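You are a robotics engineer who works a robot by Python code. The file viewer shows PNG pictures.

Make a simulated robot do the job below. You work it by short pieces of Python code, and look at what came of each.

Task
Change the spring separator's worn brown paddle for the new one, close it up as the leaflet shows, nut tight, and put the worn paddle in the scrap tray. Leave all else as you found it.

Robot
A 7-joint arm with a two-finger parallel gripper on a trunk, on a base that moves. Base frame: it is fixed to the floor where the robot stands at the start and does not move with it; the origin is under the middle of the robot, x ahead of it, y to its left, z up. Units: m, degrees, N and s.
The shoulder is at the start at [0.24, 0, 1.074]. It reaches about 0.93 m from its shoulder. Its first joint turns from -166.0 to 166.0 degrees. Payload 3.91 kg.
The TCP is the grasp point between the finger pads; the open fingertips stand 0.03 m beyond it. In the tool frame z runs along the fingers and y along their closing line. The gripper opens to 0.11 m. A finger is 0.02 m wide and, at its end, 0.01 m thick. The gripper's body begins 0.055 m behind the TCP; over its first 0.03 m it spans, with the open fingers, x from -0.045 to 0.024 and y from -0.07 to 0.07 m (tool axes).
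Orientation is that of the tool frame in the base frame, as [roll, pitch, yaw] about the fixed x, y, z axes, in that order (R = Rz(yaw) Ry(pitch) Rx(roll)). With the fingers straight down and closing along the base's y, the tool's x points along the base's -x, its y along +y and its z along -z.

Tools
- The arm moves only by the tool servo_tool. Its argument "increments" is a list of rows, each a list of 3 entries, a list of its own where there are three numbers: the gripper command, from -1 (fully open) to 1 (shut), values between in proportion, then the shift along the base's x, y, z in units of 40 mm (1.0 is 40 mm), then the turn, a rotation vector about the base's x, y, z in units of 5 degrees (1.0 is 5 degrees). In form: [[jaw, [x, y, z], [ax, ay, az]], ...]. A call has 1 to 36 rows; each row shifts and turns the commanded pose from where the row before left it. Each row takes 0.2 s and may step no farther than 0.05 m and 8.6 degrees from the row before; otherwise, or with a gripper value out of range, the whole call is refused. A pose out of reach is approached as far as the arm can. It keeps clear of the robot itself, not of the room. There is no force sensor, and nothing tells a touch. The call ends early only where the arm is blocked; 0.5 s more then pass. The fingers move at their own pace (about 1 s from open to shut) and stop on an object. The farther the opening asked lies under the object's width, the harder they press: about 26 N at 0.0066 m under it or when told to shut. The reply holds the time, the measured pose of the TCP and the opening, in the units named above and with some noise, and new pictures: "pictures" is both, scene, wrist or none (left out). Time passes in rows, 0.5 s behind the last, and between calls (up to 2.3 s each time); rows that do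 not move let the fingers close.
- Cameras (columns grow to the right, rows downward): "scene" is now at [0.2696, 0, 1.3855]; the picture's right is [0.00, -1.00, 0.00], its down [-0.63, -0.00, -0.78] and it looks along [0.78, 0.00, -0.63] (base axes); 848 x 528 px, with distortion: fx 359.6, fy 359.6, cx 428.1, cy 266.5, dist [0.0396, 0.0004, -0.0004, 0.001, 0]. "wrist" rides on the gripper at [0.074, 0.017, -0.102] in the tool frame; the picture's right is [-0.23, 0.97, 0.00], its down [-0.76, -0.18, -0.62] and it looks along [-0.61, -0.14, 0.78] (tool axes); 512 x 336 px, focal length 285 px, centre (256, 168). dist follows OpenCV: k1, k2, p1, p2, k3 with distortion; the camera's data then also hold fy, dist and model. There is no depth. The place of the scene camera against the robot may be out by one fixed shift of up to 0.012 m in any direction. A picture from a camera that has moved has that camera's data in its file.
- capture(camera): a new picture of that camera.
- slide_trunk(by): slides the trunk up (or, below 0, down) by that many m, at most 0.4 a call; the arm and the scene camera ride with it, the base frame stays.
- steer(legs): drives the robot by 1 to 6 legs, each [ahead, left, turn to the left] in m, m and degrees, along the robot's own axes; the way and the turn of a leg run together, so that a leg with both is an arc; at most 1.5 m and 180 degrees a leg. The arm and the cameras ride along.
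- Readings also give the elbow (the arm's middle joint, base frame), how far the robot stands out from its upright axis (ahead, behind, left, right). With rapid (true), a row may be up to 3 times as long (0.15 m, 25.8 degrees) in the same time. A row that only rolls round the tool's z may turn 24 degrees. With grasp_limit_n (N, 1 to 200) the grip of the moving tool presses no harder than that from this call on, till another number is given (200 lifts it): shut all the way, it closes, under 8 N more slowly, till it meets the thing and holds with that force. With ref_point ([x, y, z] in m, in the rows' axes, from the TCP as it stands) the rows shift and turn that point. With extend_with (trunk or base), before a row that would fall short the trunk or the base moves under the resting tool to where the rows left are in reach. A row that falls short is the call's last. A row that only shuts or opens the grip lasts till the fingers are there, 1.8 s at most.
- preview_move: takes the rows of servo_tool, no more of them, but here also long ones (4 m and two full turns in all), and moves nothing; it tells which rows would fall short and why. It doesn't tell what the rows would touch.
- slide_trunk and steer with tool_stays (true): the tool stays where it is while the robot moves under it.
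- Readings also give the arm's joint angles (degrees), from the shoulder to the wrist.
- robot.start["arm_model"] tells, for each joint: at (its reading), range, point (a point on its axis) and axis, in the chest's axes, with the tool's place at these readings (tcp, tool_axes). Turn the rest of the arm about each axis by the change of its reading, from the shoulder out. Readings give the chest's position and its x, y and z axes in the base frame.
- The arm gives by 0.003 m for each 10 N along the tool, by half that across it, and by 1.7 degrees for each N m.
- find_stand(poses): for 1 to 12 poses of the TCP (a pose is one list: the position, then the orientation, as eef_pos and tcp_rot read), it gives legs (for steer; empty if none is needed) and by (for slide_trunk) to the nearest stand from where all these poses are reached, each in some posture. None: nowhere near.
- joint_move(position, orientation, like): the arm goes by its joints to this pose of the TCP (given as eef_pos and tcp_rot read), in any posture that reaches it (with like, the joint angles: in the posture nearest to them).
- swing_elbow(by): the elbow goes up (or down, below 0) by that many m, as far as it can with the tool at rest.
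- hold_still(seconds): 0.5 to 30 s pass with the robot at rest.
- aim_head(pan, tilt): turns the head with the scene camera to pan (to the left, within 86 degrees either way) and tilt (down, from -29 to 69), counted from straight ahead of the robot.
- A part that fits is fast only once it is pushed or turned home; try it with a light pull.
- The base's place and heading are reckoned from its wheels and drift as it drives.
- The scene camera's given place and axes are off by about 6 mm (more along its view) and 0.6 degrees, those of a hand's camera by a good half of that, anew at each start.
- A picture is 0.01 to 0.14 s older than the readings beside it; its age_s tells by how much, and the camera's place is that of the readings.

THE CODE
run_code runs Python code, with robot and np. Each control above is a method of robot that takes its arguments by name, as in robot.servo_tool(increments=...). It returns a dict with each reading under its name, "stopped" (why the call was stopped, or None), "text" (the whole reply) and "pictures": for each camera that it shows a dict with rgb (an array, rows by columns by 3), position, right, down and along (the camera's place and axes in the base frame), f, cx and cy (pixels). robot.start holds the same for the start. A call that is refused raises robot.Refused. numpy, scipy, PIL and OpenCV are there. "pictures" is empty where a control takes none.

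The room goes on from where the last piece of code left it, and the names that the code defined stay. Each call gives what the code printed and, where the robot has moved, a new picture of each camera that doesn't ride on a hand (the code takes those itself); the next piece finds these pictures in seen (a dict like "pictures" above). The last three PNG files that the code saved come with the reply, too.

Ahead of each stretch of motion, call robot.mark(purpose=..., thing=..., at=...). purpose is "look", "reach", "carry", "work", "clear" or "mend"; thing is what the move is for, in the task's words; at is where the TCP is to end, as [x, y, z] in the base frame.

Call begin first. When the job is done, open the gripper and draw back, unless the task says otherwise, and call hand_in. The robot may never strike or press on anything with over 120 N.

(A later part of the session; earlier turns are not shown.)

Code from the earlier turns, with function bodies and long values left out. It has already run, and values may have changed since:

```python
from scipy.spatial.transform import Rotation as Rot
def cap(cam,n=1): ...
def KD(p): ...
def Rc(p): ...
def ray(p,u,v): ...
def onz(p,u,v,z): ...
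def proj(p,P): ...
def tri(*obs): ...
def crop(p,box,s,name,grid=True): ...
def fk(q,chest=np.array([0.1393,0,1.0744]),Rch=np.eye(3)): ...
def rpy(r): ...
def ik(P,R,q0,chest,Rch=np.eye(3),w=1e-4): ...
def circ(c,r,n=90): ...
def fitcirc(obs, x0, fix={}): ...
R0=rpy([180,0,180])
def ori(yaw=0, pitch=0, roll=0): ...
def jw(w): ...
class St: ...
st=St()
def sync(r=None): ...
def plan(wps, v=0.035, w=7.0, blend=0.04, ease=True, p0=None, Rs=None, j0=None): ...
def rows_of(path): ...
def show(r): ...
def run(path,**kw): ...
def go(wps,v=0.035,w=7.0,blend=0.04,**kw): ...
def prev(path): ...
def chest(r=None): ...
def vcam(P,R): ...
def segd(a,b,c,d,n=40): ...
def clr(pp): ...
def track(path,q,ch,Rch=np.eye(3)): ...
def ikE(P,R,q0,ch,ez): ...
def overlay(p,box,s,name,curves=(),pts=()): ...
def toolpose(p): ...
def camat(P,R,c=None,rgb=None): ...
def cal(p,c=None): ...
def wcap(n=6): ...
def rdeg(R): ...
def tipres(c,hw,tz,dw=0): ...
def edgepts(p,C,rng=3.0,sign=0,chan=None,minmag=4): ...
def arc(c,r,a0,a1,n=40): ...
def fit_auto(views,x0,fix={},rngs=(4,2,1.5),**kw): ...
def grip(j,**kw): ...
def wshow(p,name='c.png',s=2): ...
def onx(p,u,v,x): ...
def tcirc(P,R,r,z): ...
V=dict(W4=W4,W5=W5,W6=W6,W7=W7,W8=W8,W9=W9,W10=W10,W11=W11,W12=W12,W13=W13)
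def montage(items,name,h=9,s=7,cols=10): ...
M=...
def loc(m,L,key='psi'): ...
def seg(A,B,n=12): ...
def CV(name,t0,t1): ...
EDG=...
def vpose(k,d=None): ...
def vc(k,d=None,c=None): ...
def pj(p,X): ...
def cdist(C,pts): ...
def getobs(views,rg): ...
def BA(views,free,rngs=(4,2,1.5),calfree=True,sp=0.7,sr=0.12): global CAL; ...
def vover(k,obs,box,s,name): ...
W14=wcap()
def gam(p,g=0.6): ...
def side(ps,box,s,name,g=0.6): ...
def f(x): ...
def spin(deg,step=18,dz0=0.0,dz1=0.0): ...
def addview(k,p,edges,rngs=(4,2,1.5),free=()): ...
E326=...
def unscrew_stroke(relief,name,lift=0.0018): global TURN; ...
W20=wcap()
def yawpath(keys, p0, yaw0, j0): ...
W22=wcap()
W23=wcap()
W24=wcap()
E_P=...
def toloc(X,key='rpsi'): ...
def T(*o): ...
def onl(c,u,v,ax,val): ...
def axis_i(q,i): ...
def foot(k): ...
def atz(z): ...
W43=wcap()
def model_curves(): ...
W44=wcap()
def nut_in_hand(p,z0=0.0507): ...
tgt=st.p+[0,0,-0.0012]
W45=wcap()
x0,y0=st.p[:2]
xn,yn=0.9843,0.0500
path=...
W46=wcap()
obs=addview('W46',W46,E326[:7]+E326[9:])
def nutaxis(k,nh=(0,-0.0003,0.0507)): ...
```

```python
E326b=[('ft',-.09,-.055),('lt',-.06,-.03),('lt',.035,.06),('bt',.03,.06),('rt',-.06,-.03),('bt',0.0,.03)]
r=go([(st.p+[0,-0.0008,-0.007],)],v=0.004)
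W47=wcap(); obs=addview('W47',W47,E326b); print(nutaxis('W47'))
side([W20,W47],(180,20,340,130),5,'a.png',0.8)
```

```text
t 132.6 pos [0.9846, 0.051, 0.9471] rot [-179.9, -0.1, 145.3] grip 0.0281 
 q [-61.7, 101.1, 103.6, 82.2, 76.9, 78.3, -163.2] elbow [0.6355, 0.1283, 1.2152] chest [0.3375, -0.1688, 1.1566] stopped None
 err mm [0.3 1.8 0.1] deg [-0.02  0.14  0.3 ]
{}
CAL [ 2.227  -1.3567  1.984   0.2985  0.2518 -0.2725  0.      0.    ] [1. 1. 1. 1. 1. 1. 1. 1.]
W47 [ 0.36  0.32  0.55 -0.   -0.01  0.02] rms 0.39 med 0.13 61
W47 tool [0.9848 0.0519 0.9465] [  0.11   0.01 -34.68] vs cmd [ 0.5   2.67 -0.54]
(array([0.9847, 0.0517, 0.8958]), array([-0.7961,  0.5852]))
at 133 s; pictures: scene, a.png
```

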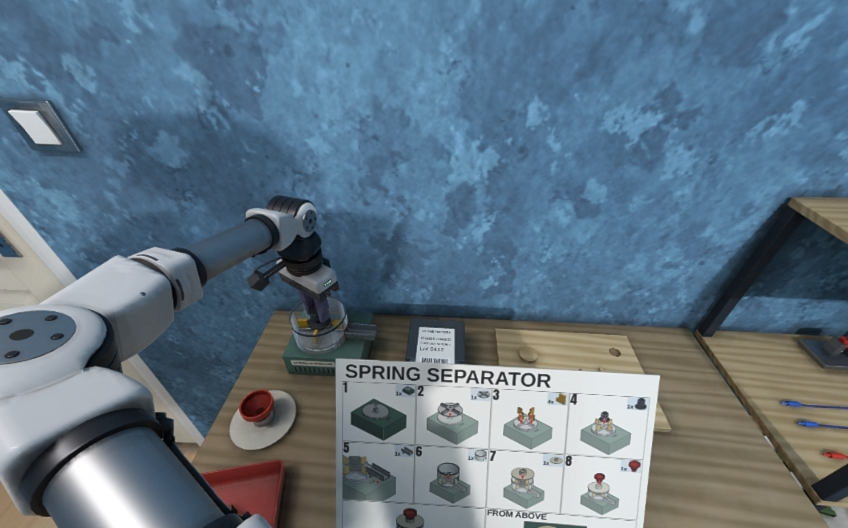

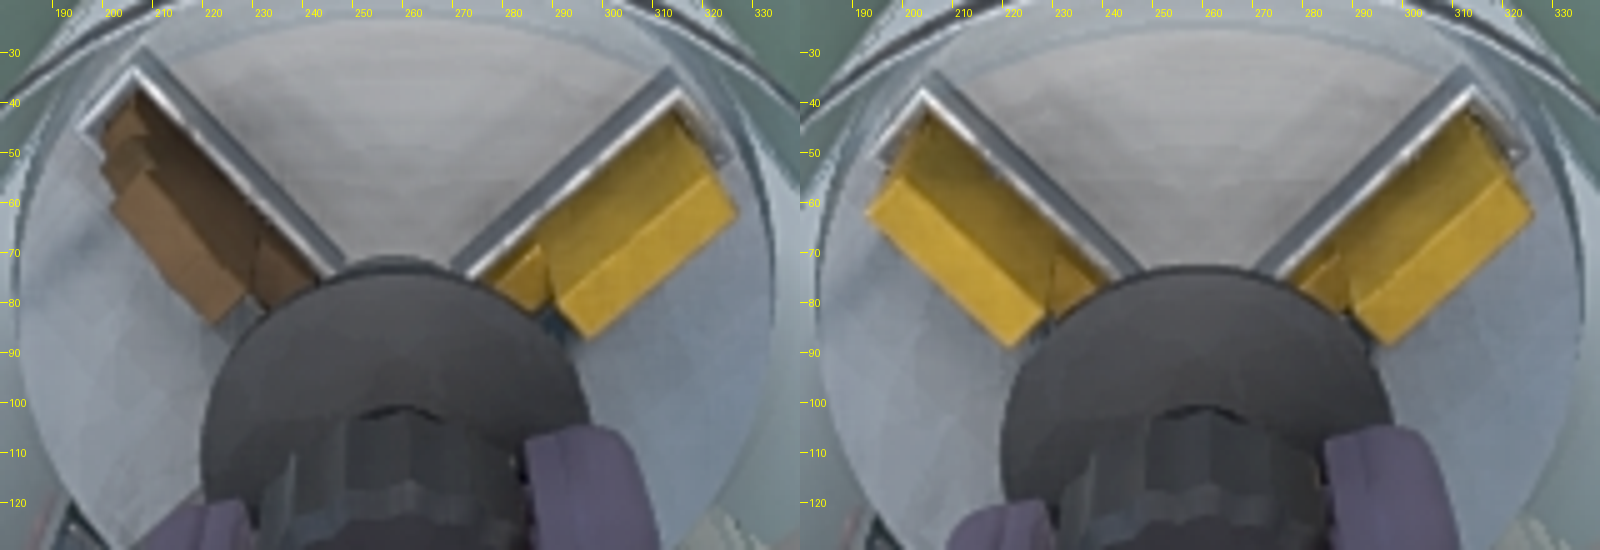

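```python
robot.mark(purpose='work',thing='nut',at=[0.9854,0.0511,0.9345])
b=st.p+[0.0007,-0.0005,0]
r=run([(np.r_[b[:2],z],st.R,1.0) for z in (0.9465,0.9445,0.942,0.940,0.9382)])
W48=wcap(); obs=addview('W48',W48,E326b); print(nutaxis('W48'))
side([V['U4b'],W48],(180,20,340,180),5,'a.png',0.8)
```

```text
t 133.8 pos [0.9851, 0.0503, 0.9385] rot [-179.9, -0.2, 145.3] grip 0.0281 
 q [-61.2, 100.4, 104.2, 81.8, 77.4, 77.9, -163.3] elbow [0.6406, 0.1269, 1.2102] chest [0.3372, -0.1687, 1.1567] stopped None
 err mm [0.1 1.6 0.3] deg [0.03 0.22 0.3 ]
{}
CAL [ 2.227  -1.3567  1.984   0.2985  0.2518 -0.2725  0.      0.    ] [1. 1. 1. 1. 1. 1. 1. 1.]
W48 [ 2.44  1.1   0.42  0.01 -0.03  0.06] rms 0.56 med 0.17 63
W48 tool [0.9857 0.0516 0.9387] [ -0.04   0.23 -34.7 ] vs cmd [0.74 2.95 0.47]
(array([0.9854, 0.0514, 0.888 ]), array([-0.0779,  0.2938]))
at 134 s; pictures: scene, a.png
```

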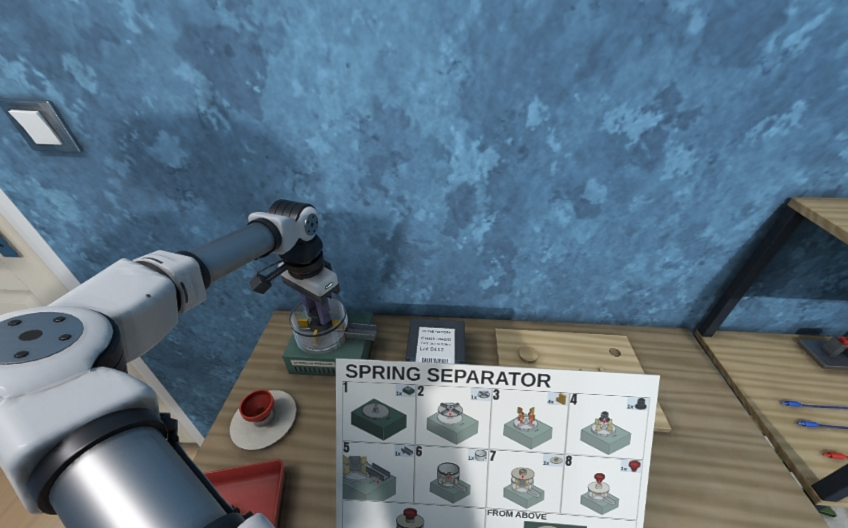

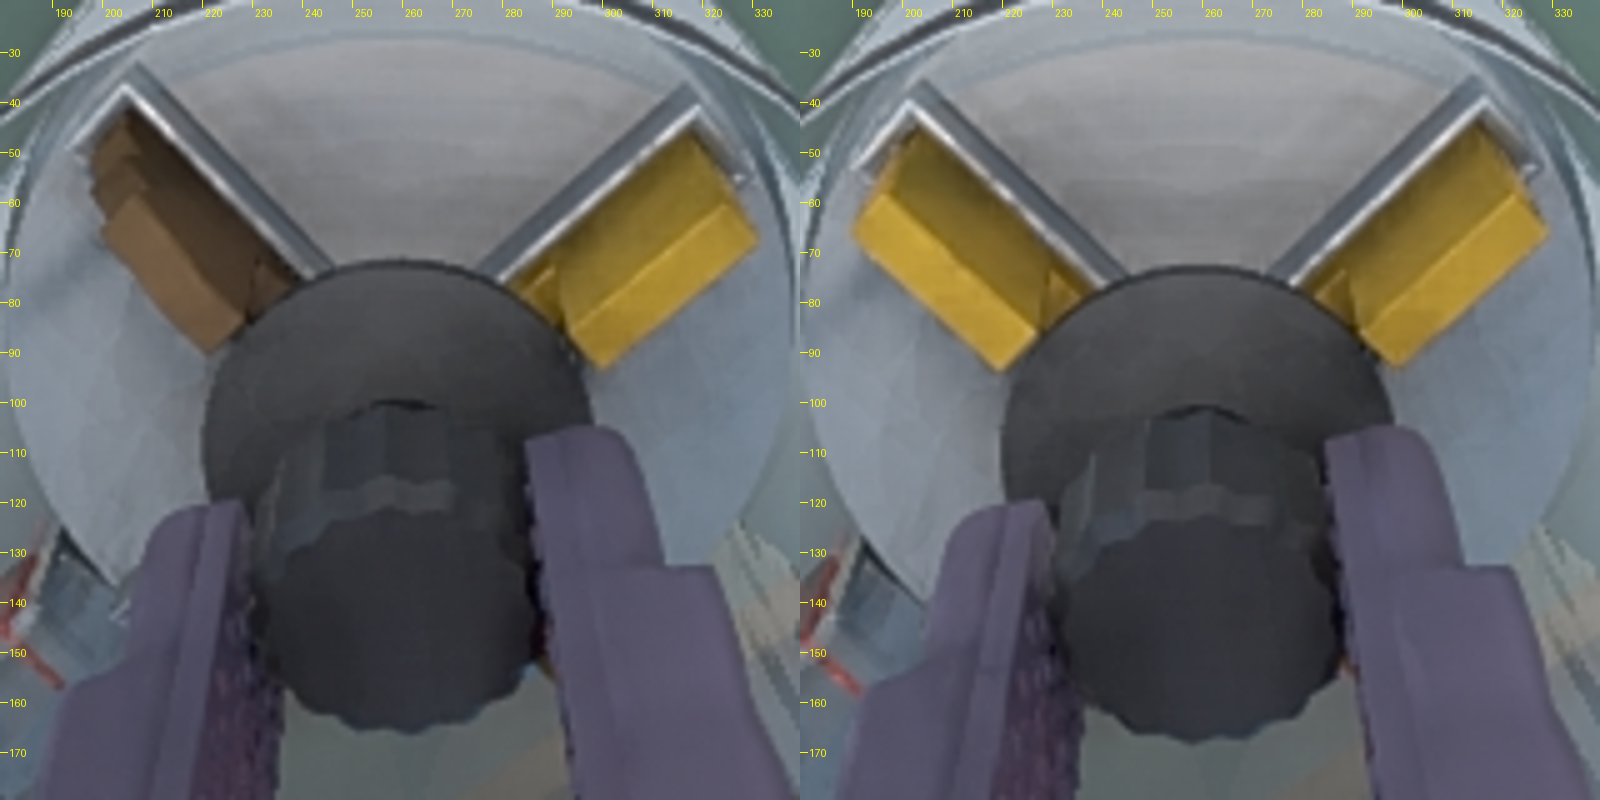

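```python
E0=[('rt',-.06,-.025),('rt',.025,.045),('ft',-.092,-.07),('lt',-.05,-.02),('P1o',.2,.8),('P3o',.2,.8),('P0o',.2,.8),('P2i',.2,.8),('P2o',.2,.8)]
r=run(spin(-328,20,-0.0008,-0.0008)); TT=328
W49=wcap(); obs=addview('W49',W49,E0); print(nutaxis('W49'))
side([W48,W49],(210,60,315,200),7,'a.png'); wshow(W49,'b.png')
```

```text
t 138.0 pos [0.985, 0.0513, 0.9384] rot [179.8, 0.1, 177.6] grip 0.0281 
 q [-62.8, 93.0, 95.4, 82.2, 86.5, 84.9, 163.2] elbow [0.6337, 0.1371, 1.171] chest [0.3374, -0.1687, 1.1566] stopped None
 err mm [0.  2.6 1.8] deg [ 0.2  -0.11  0.6 ]
{}
CAL [ 2.227  -1.3567  1.984   0.2985  0.2518 -0.2725  0.      0.    ] [1. 1. 1. 1. 1. 1. 1. 1.]
W49 [-0.22  1.55  0.79 -0.05 -0.05 -0.02] rms 0.61 med 0.2 57
W49 tool [0.9853 0.0516 0.9376] [ 0.1  -0.22 -2.42] vs cmd [0.32 2.94 0.96]
(array([0.9855, 0.0514, 0.8869]), array([0.0562, 0.2944]))
cam-derived [0.9855 0.0501 0.9368] [ 0.15 -0.18 -2.4 ]  vs cmd mm [0.5 1.4 0.2]
at 138 s; pictures: scene, a.png, b.png
```

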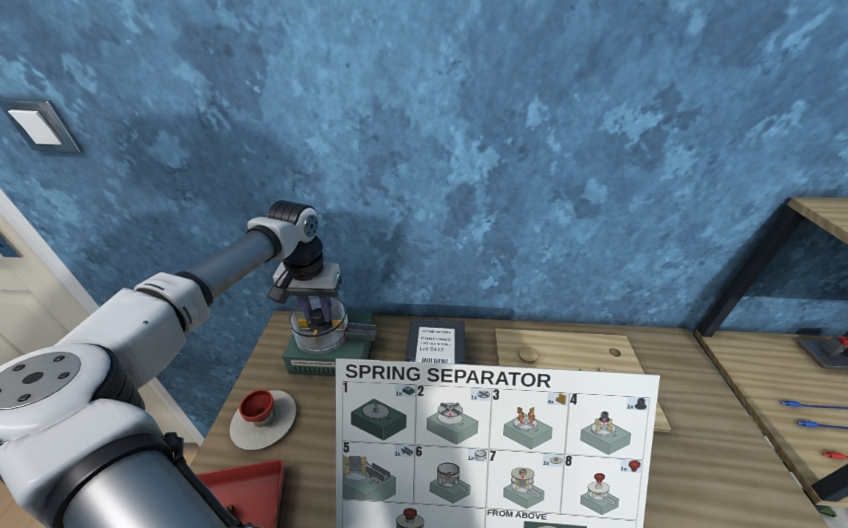

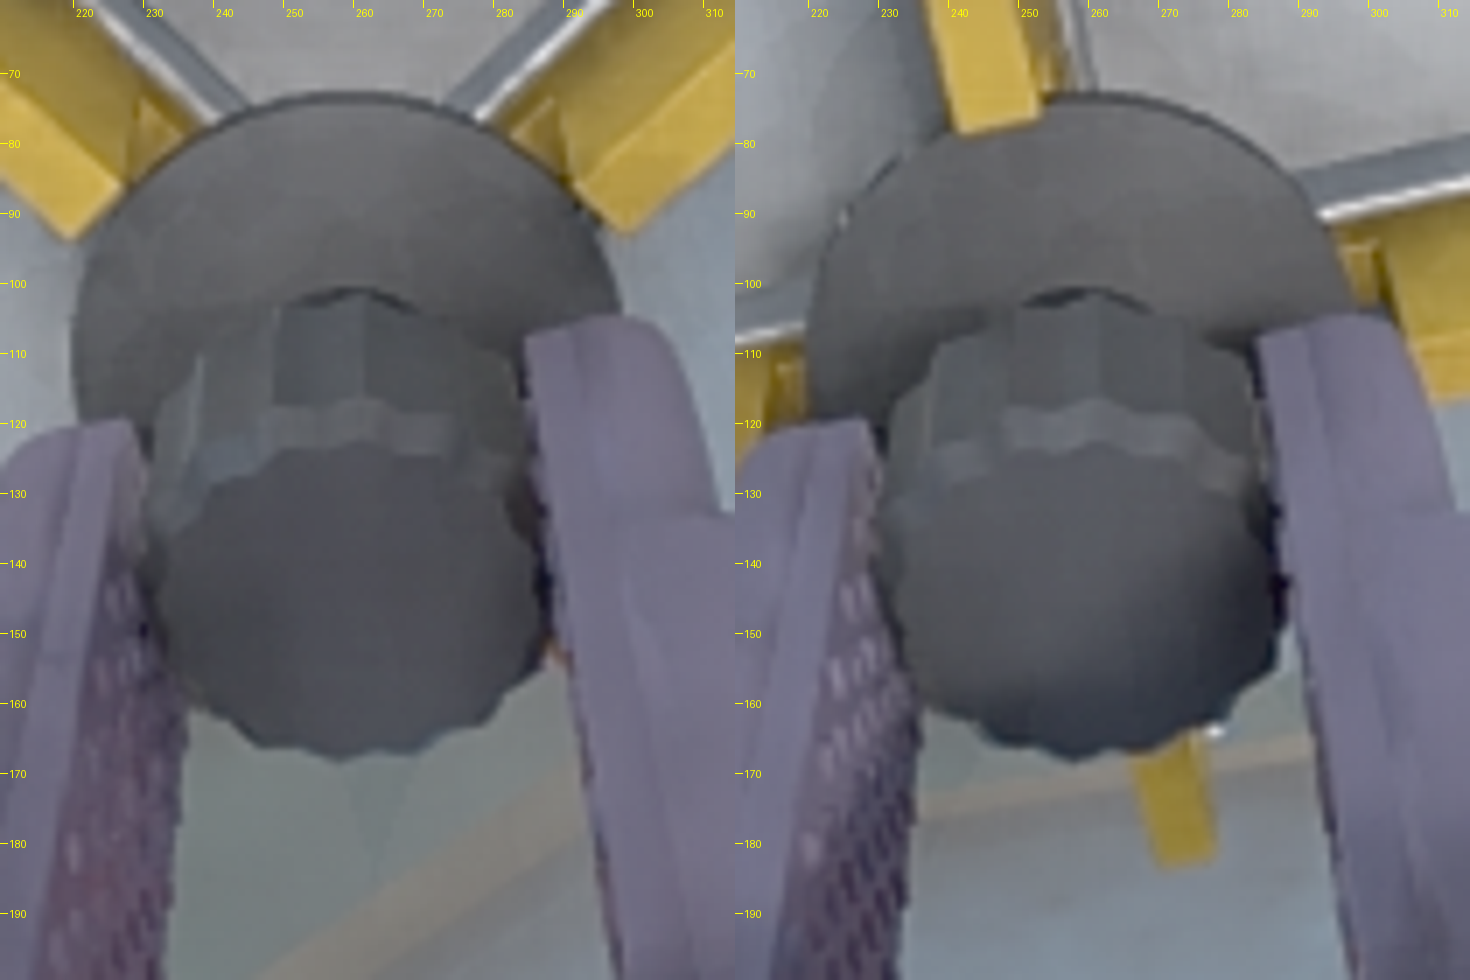

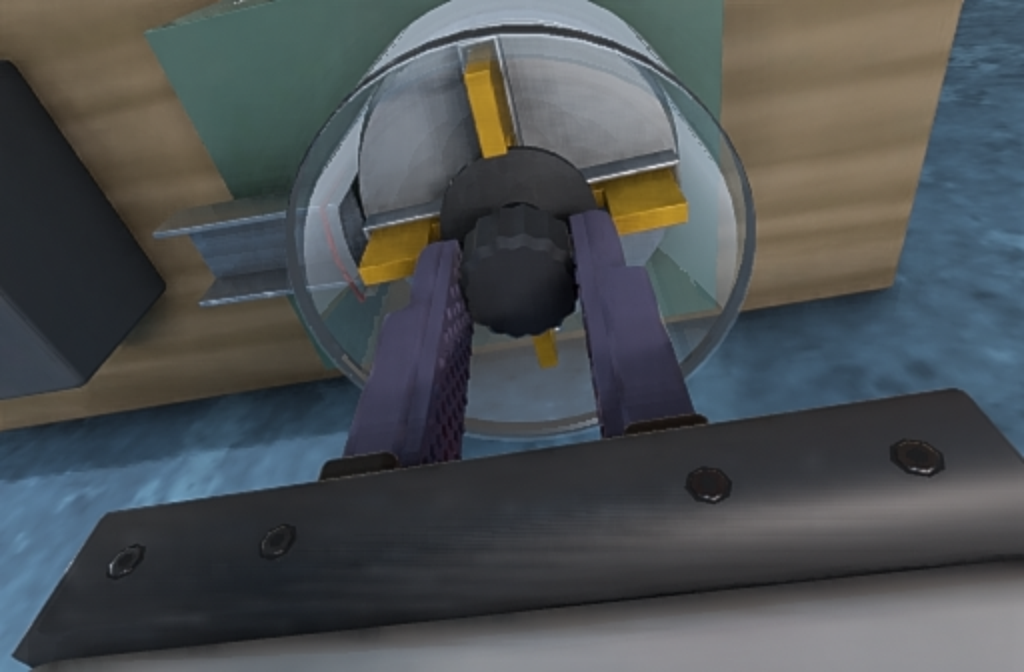

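```python
def screw_stroke(zc,name,deg=328,step=20,dz=(-0.0008,-0.0008)):
    global TT
    p=np.array([0.9845,0.0499,zc]);back=326-np.degrees(Rot.from_matrix(st.R@R0.T).as_rotvec()[2])%360
    if back<100: back+=360
    run([(p,st.R,1.0),(p,st.R,jw(0.042))]+[(p,R_,jw(0.042)) for _,R_,_ in spin(back,22)]+[(p,Rot.from_euler('z',back,degrees=True).as_matrix()@st.R,1.0)])
    a=wcap(4); addview(name+'a',a,E326b,rngs=(4,1.5)); print('in hand',nut_in_hand(a))
    run(spin(-deg,step,*dz)); TT+=deg
    b=wcap(4); V[name+'b']=b
    if deg>300: addview(name+'b',b,E0,rngs=(4,2,1.5))
    side([a,b],(210,60,315,200),7,'a.png'); print('TT',TT)
print(np.degrees(Rot.from_matrix(st.R@R0.T).as_rotvec()))
screw_stroke(0.9378,'T2',329)
```

```text
[ 0.  0. -3.]
t 143.4 pos [0.9848, 0.051, 0.938] rot [179.9, 0.1, 146.5] grip 0.0282 
 q [-61.4, 99.5, 104.1, 82.0, 78.4, 77.5, -164.7] elbow [0.6413, 0.1232, 1.2128] chest [0.3379, -0.1691, 1.1613] stopped None
 err mm [0.3 1.1 0.2] deg [ 0.03 -0.14  0.5 ]
{}
CAL [ 2.227  -1.3567  1.984   0.2985  0.2518 -0.2725  0.      0.    ] [1. 1. 1. 1. 1. 1. 1. 1.]
T2a [-0.48  0.37 -0.66  0.02 -0.   -0.  ] rms 0.32 med 0.1 62
T2a tool [0.9853 0.0515 0.9372] [  0.24  -0.06 -33.37] vs cmd [ 0.85  1.56 -0.62]
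in hand (array([ 0.    , -0.0002,  0.0507,  0.0228]), 0.6955549755802893)
t 147.6 pos [0.985, 0.0507, 0.9358] rot [179.9, 0.1, 177.0] grip 0.0281 
 q [-62.6, 92.6, 96.1, 81.9, 86.7, 84.2, 163.9] elbow [0.6342, 0.1338, 1.1724] chest [0.3377, -0.1692, 1.1613] stopped None
 err mm [ 0.5  0.8 -0.4] deg [ 0.09 -0.11  0.  ]
{}
CAL [ 2.227  -1.3567  1.984   0.2985  0.2518 -0.2725  0.      0.    ] [1. 1. 1. 1. 1. 1. 1. 1.]
T2b [-0.17 -0.37 -0.37 -0.02 -0.07 -0.14] rms 0.55 med 0.22 57
T2b tool [0.9852 0.0516 0.9363] [ 0.18 -0.22 -2.96] vs cmd [0.67 1.66 0.06]
TT 657
at 148 s; pictures: scene, a.png
```

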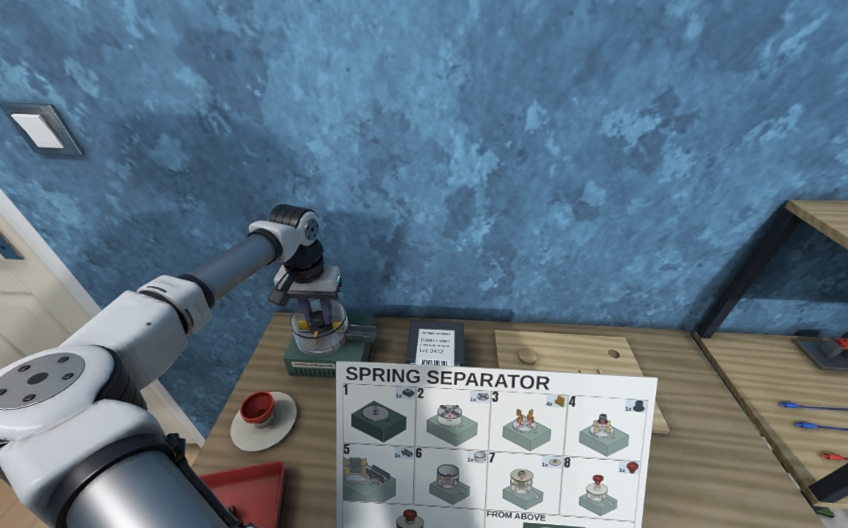

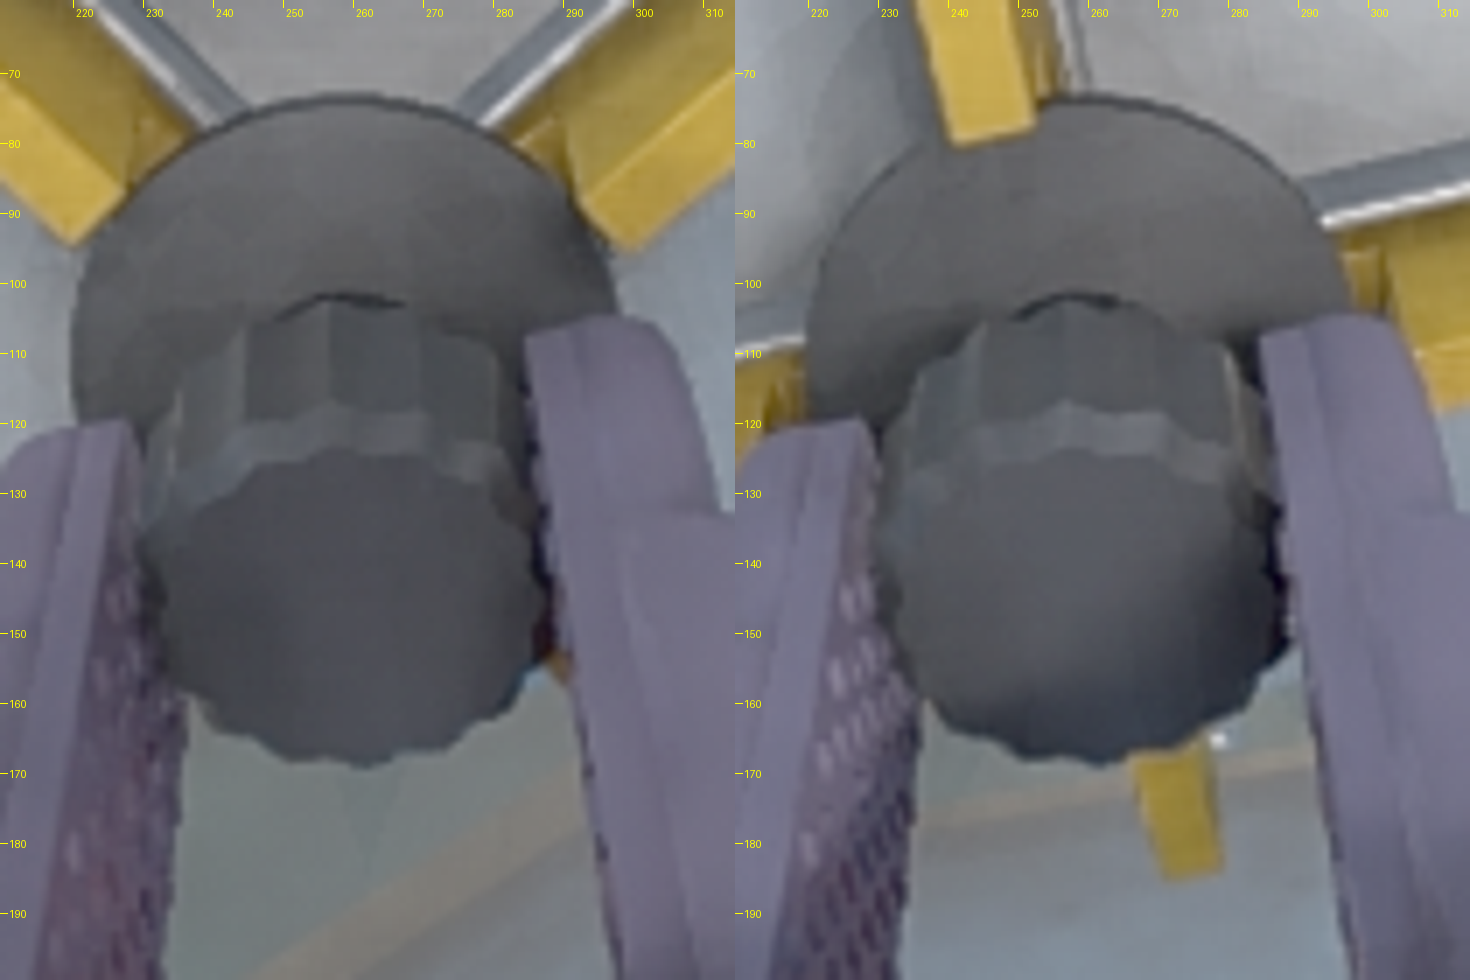

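```python
screw_stroke(0.9368,'T3',329)
```

```text
t 153.2 pos [0.9847, 0.0503, 0.9361] rot [179.9, 0.2, 146.7] grip 0.0282 
 q [-61.5, 99.8, 104.3, 82.2, 78.3, 77.2, -164.8] elbow [0.64, 0.1266, 1.2135] chest [0.3374, -0.17, 1.1602] stopped None
 err mm [ 0.2  0.4 -0.7] deg [-0.03 -0.22  0.7 ]
{}
CAL [ 2.227  -1.3567  1.984   0.2985  0.2518 -0.2725  0.      0.    ] [1. 1. 1. 1. 1. 1. 1. 1.]
T3a [ 0.16  0.26 -0.02  0.   -0.02  0.  ] rms 0.36 med 0.16 63
T3a tool [0.9853 0.0517 0.9363] [  0.19  -0.12 -33.46] vs cmd [ 0.83  1.78 -0.53]
in hand (array([ 0.    , -0.0003,  0.0507,  0.0228]), 0.5947759321823012)
t 157.4 pos [0.9847, 0.0524, 0.9362] rot [179.9, 0.3, 177.0] grip 0.0282 
 q [-62.8, 92.7, 96.1, 82.2, 86.6, 84.2, 163.8] elbow [0.6339, 0.134, 1.1735] chest [0.3374, -0.17, 1.1602] stopped None
 err mm [0.2 2.5 1. ] deg [ 0.08 -0.3   0.  ]
{}
CAL [ 2.227  -1.3567  1.984   0.2985  0.2518 -0.2725  0.      0.    ] [1. 1. 1. 1. 1. 1. 1. 1.]
T3b [ 1.05  1.55  0.55  0.02 -0.08 -0.06] rms 0.58 med 0.2 57
T3b tool [0.9852 0.0518 0.9352] [-0.   -0.24 -2.99] vs cmd [ 0.66  1.86 -0.04]
TT 986
at 157 s; pictures: scene, a.png
```

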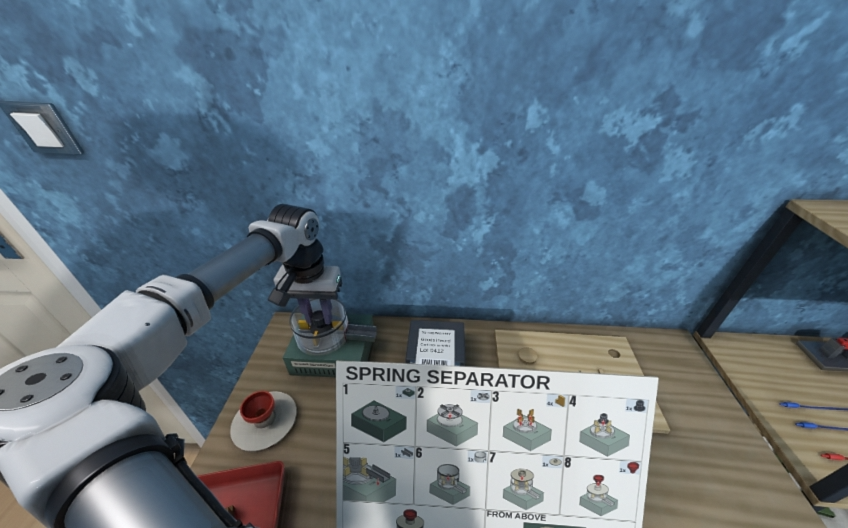

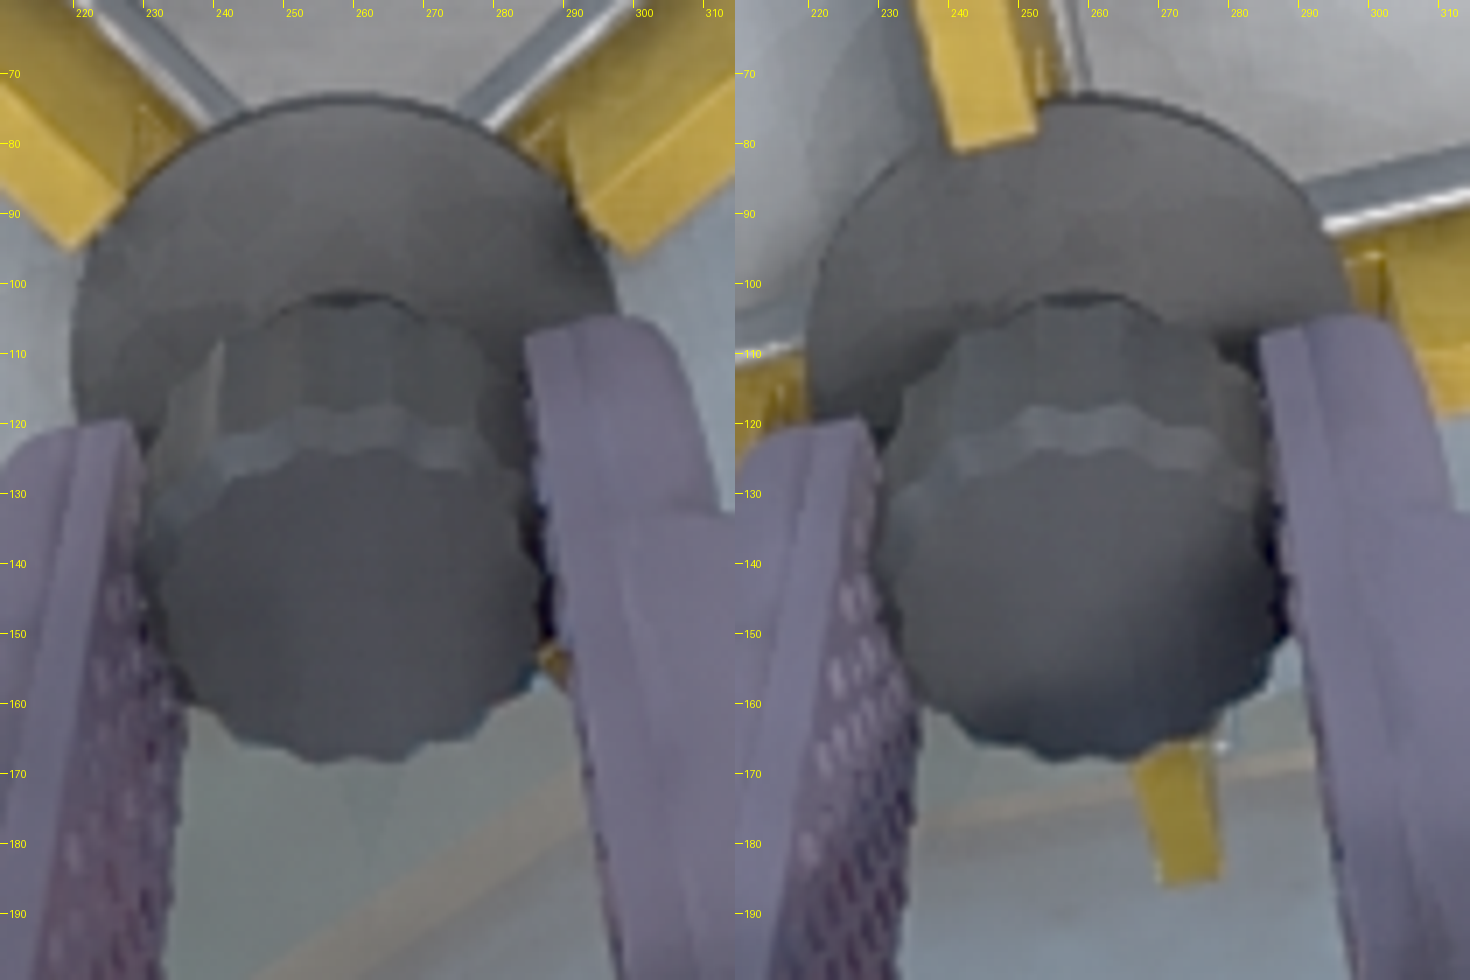

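```python
def knurl(p,N=16):
    c=camat(np.zeros(3),np.eye(3),None,p['rgb']);z=0.0175
    pts=edgepts(c,arc((0,0,z),0.0148,125,235,110),2.5,minmag=5)
    Q=np.array([onz(c,*uv,z) for uv in pts]);th=np.arctan2(Q[:,1],Q[:,0]);rr=np.hypot(Q[:,0],Q[:,1])*1e3
    A=np.c_[np.ones_like(th),np.cos(th),np.sin(th),np.cos(N*th),np.sin(N*th)]
    w=np.ones(len(th))
    for _ in range(5):
        x=np.linalg.lstsq(A*w[:,None],rr*w,rcond=None)[0];e=rr-A@x;w=1/np.sqrt(1+(e/0.15)**2)
    return round(float(np.degrees(np.arctan2(x[4],x[3]))/N),1),round(float(np.hypot(x[3],x[4])),2),round(float(np.median(abs(e))),2)
for N in (14,15,16,18): print(N,[knurl(V[k],N) for k in('T2a','T2b','T3a','T3b','W14','W16')])
```

```text
14 [(1.8, 0.07, 0.16), (2.4, 0.1, 0.17), (5.7, 0.11, 0.23), (6.0, 0.12, 0.21), (10.6, 0.13, 0.23), (4.3, 0.13, 0.21)]
15 [(-3.0, 0.14, 0.15), (-5.2, 0.15, 0.14), (-10.5, 0.26, 0.19), (-9.9, 0.26, 0.21), (-5.0, 0.28, 0.19), (-6.7, 0.26, 0.19)]
16 [(9.4, 0.25, 0.12), (8.1, 0.24, 0.11), (1.2, 0.37, 0.14), (1.5, 0.37, 0.12), (5.1, 0.4, 0.13), (5.3, 0.37, 0.13)]
18 [(7.9, 0.28, 0.09), (7.6, 0.29, 0.07), (0.9, 0.39, 0.12), (0.9, 0.39, 0.1), (4.7, 0.3, 0.17), (4.5, 0.35, 0.15)]
at 157 s; pictures: none, as the robot has not moved
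```

```python
screw_stroke(0.9358,'T4',150,16,(-0.0006,0))
print(knurl(V['T4a'],18),knurl(V['T4b'],18))
wshow(V['T4b'],'b.png')
```

```text
t 162.7 pos [0.9844, 0.0523, 0.9362] rot [180.0, 0.3, 146.2] grip 0.0283 
 q [-61.6, 99.3, 104.0, 82.1, 78.6, 77.4, -164.4] elbow [0.6384, 0.1272, 1.211] chest [0.3373, -0.1702, 1.1607] stopped None
 err mm [-0.1  2.4  0.4] deg [-0.17 -0.25  0.2 ]
{}
CAL [ 2.227  -1.3567  1.984   0.2985  0.2518 -0.2725  0.      0.    ] [1. 1. 1. 1. 1. 1. 1. 1.]
T4a [-0.31  0.25 -0.02  0.04 -0.03 -0.09] rms 0.44 med 0.08 63
T4a tool [0.9851 0.0521 0.9351] [ -0.06  -0.24 -33.78] vs cmd [ 0.61  2.21 -0.7 ]
in hand (array([-0.0002, -0.0003,  0.0507,  0.0228]), 0.5692409107964249)
t 165.6 pos [0.9842, 0.0526, 0.9355] rot [179.9, 0.3, -3.9] grip 0.0285 
 q [-62.2, 95.1, 99.2, 81.7, 83.3, 82.1, -14.6] elbow [0.6378, 0.1301, 1.1874] chest [0.3377, -0.1692, 1.1596] stopped None
 err mm [-0.3  2.7  0.3] deg [-0.08  0.31  0.1 ]
TT 1136
(-6.6, 0.28, 0.06) (-7.2, 0.15, 0.1)
cam-derived [0.9855 0.0498 0.935 ] [  0.45   0.32 176.02]  vs cmd mm [ 1.  -0.1 -0.2]
at 166 s; pictures: scene, a.png, b.png
```

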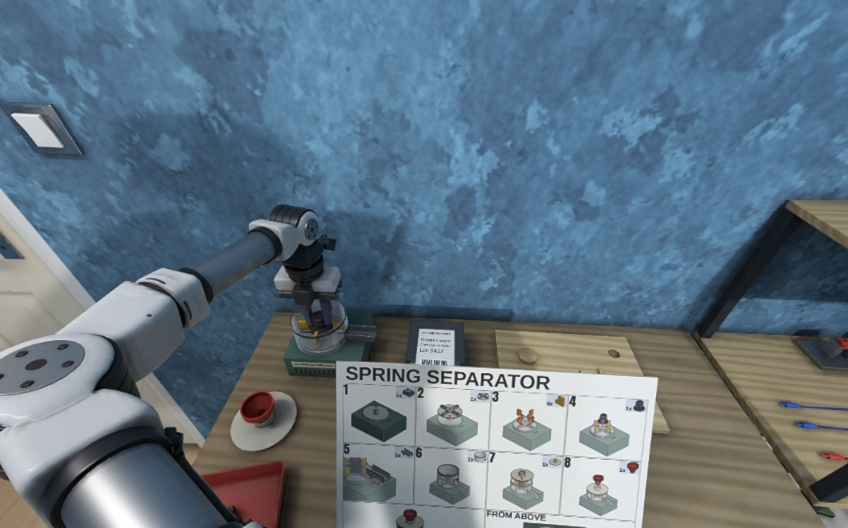

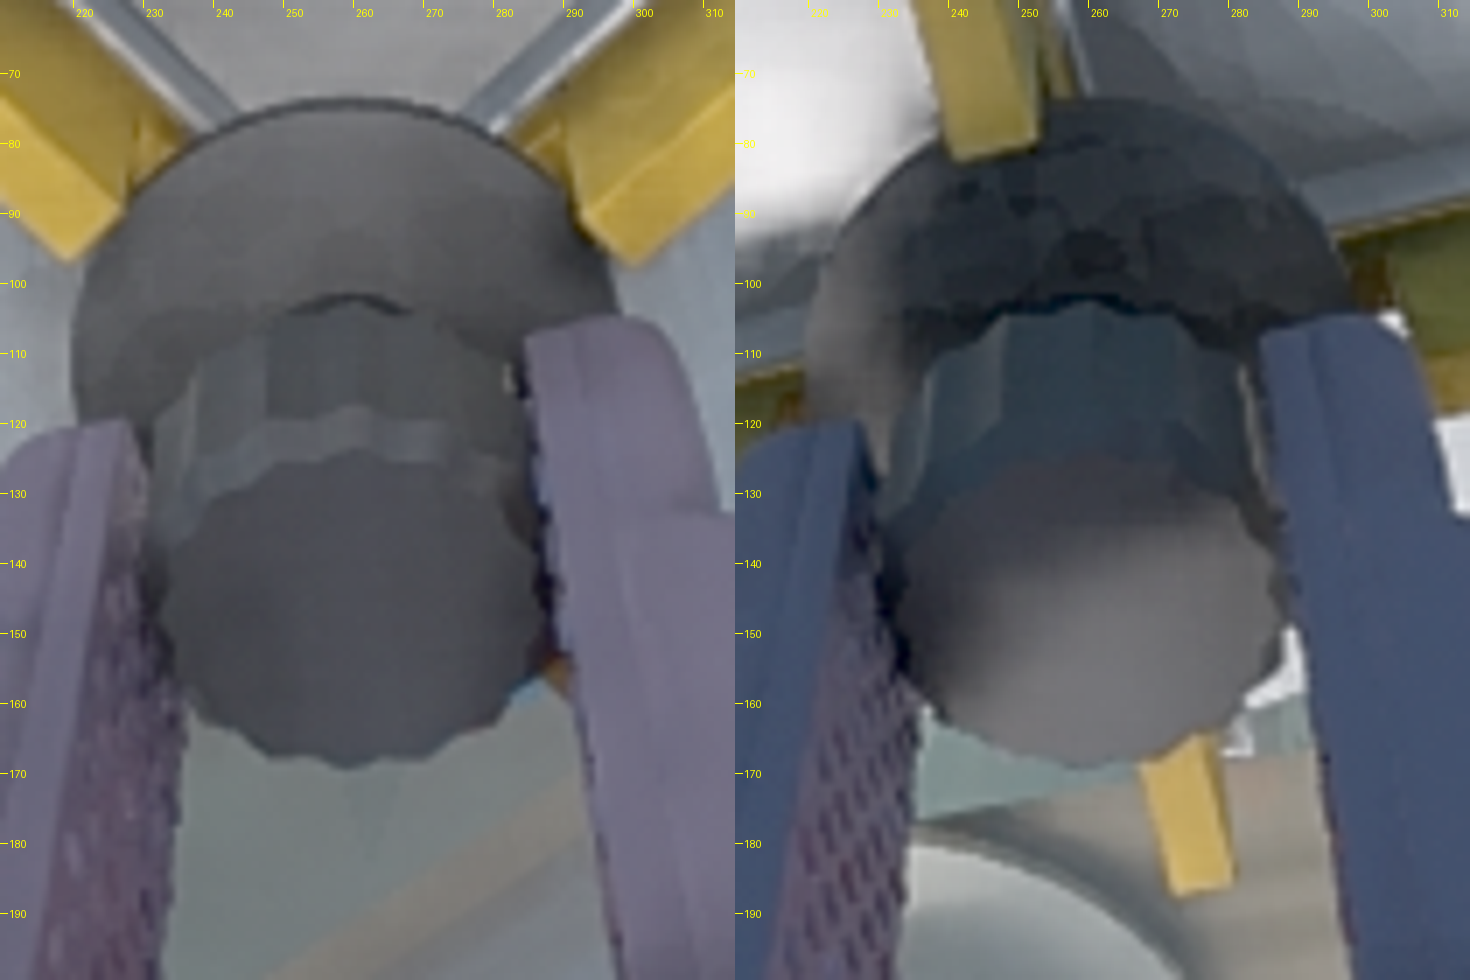

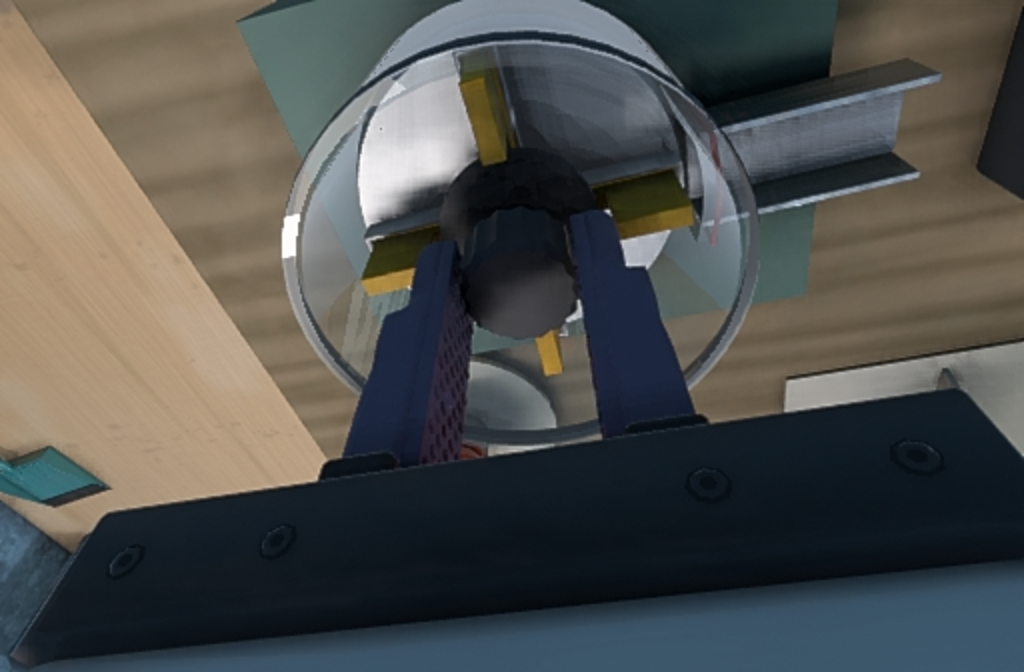

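```python
r=run(spin(-89,14,-0.0003,0)); TT+=89
W50=wcap(4); print(TT,knurl(V['T4a'],18),knurl(W50,18)); side([V['T4a'],W50],(210,60,315,200),7,'a.png'); obs=addview('W50',W50,EDG['W15'][:2]+[('P0o',.2,.8),('P1o',.2,.8),('P2o',.2,.8),('P3i',.2,.8)])
```

```text
t 167.8 pos [0.9846, 0.0529, 0.9352] rot [179.8, 0.3, -92.7] grip 0.0285 
 q [-62.4, 93.7, 97.5, 81.9, 85.5, 83.4, 73.8] elbow [0.6363, 0.1336, 1.1796] chest [0.338, -0.169, 1.1596] stopped None
 err mm [0.1 3.  0.3] deg [0.31 0.18 0.3 ]
1225 (-6.6, 0.28, 0.06) (-6.3, 0.24, 0.07)
{}
CAL [ 2.227  -1.3567  1.984   0.2985  0.2518 -0.2725  0.      0.    ] [1. 1. 1. 1. 1. 1. 1. 1.]
W50 [ 0.34 -0.77  0.34  0.04  0.03 -0.02] rms 0.34 med 0.09 35
W50 tool [0.9852 0.0506 0.9347] [ 0.34 -0.08 87.19] vs cmd [ 0.67  0.72 -0.21]
at 168 s; pictures: scene, a.png
```

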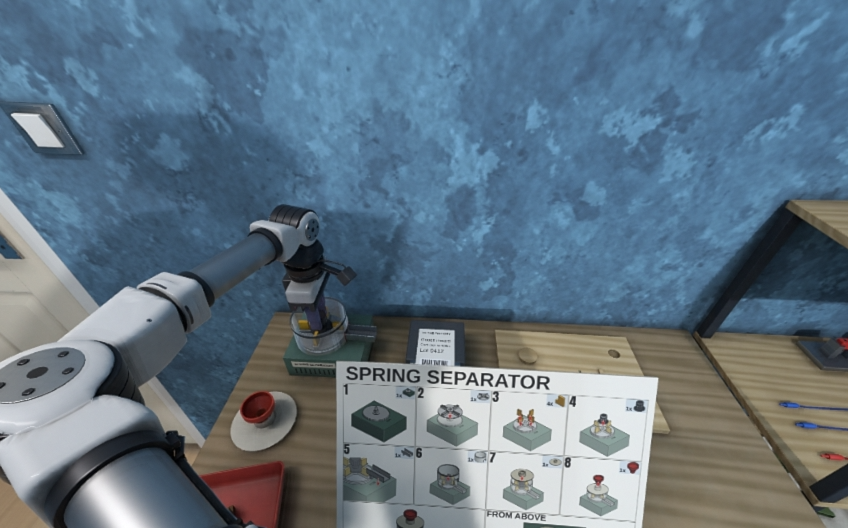

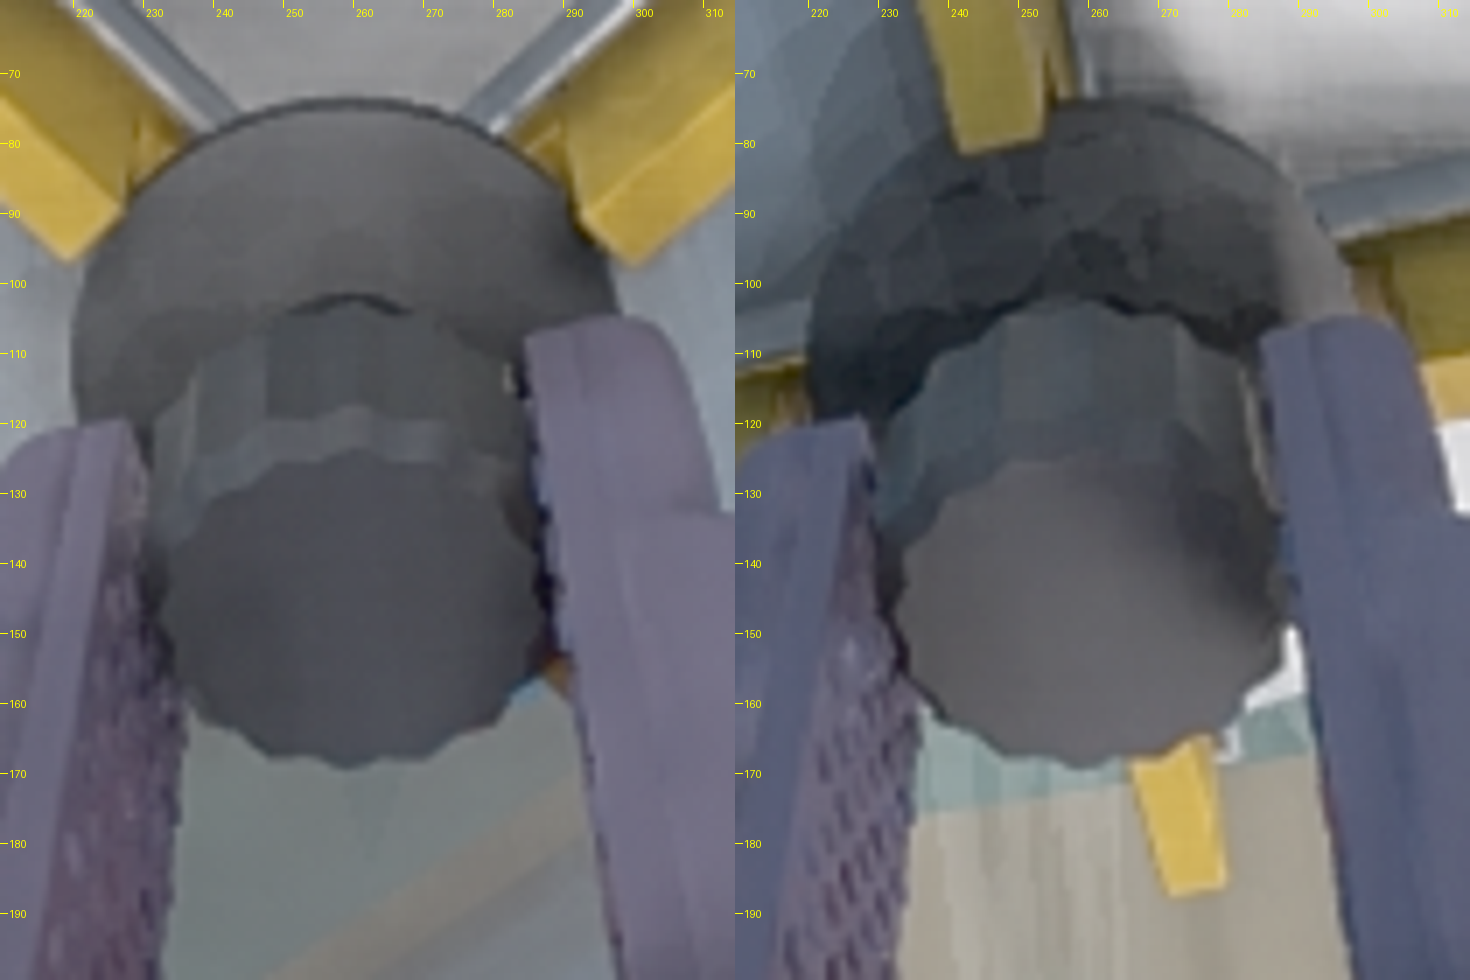

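```python
r=run(spin(-90,14,-0.0003,0)); TT+=90
W51=wcap(4); print(TT,knurl(V['T4a'],18),knurl(W51,18)); side([W14,W51],(210,60,315,200),7,'a.png'); obs=addview('W51',W51,E0)
```

```text
t 170.0 pos [0.9847, 0.0511, 0.9347] rot [179.8, 0.2, 177.0] grip 0.0285 
 q [-62.8, 92.3, 95.6, 82.1, 87.1, 84.7, 164.0] elbow [0.6329, 0.1342, 1.1703] chest [0.3376, -0.168, 1.1596] stopped None
 err mm [0.2 1.2 0.1] deg [ 0.19 -0.21  0.  ]
1315 (-6.6, 0.28, 0.06) (-6.7, 0.29, 0.05)
{}
CAL [ 2.227  -1.3567  1.984   0.2985  0.2518 -0.2725  0.      0.    ] [1. 1. 1. 1. 1. 1. 1. 1.]
W51 [-1.17  0.94 -0.39 -0.   -0.    0.01] rms 0.51 med 0.17 57
W51 tool [0.985  0.0517 0.9341] [ 0.09 -0.15 -3.08] vs cmd [ 0.45  1.76 -0.54]
at 170 s; pictures: scene, a.png
```

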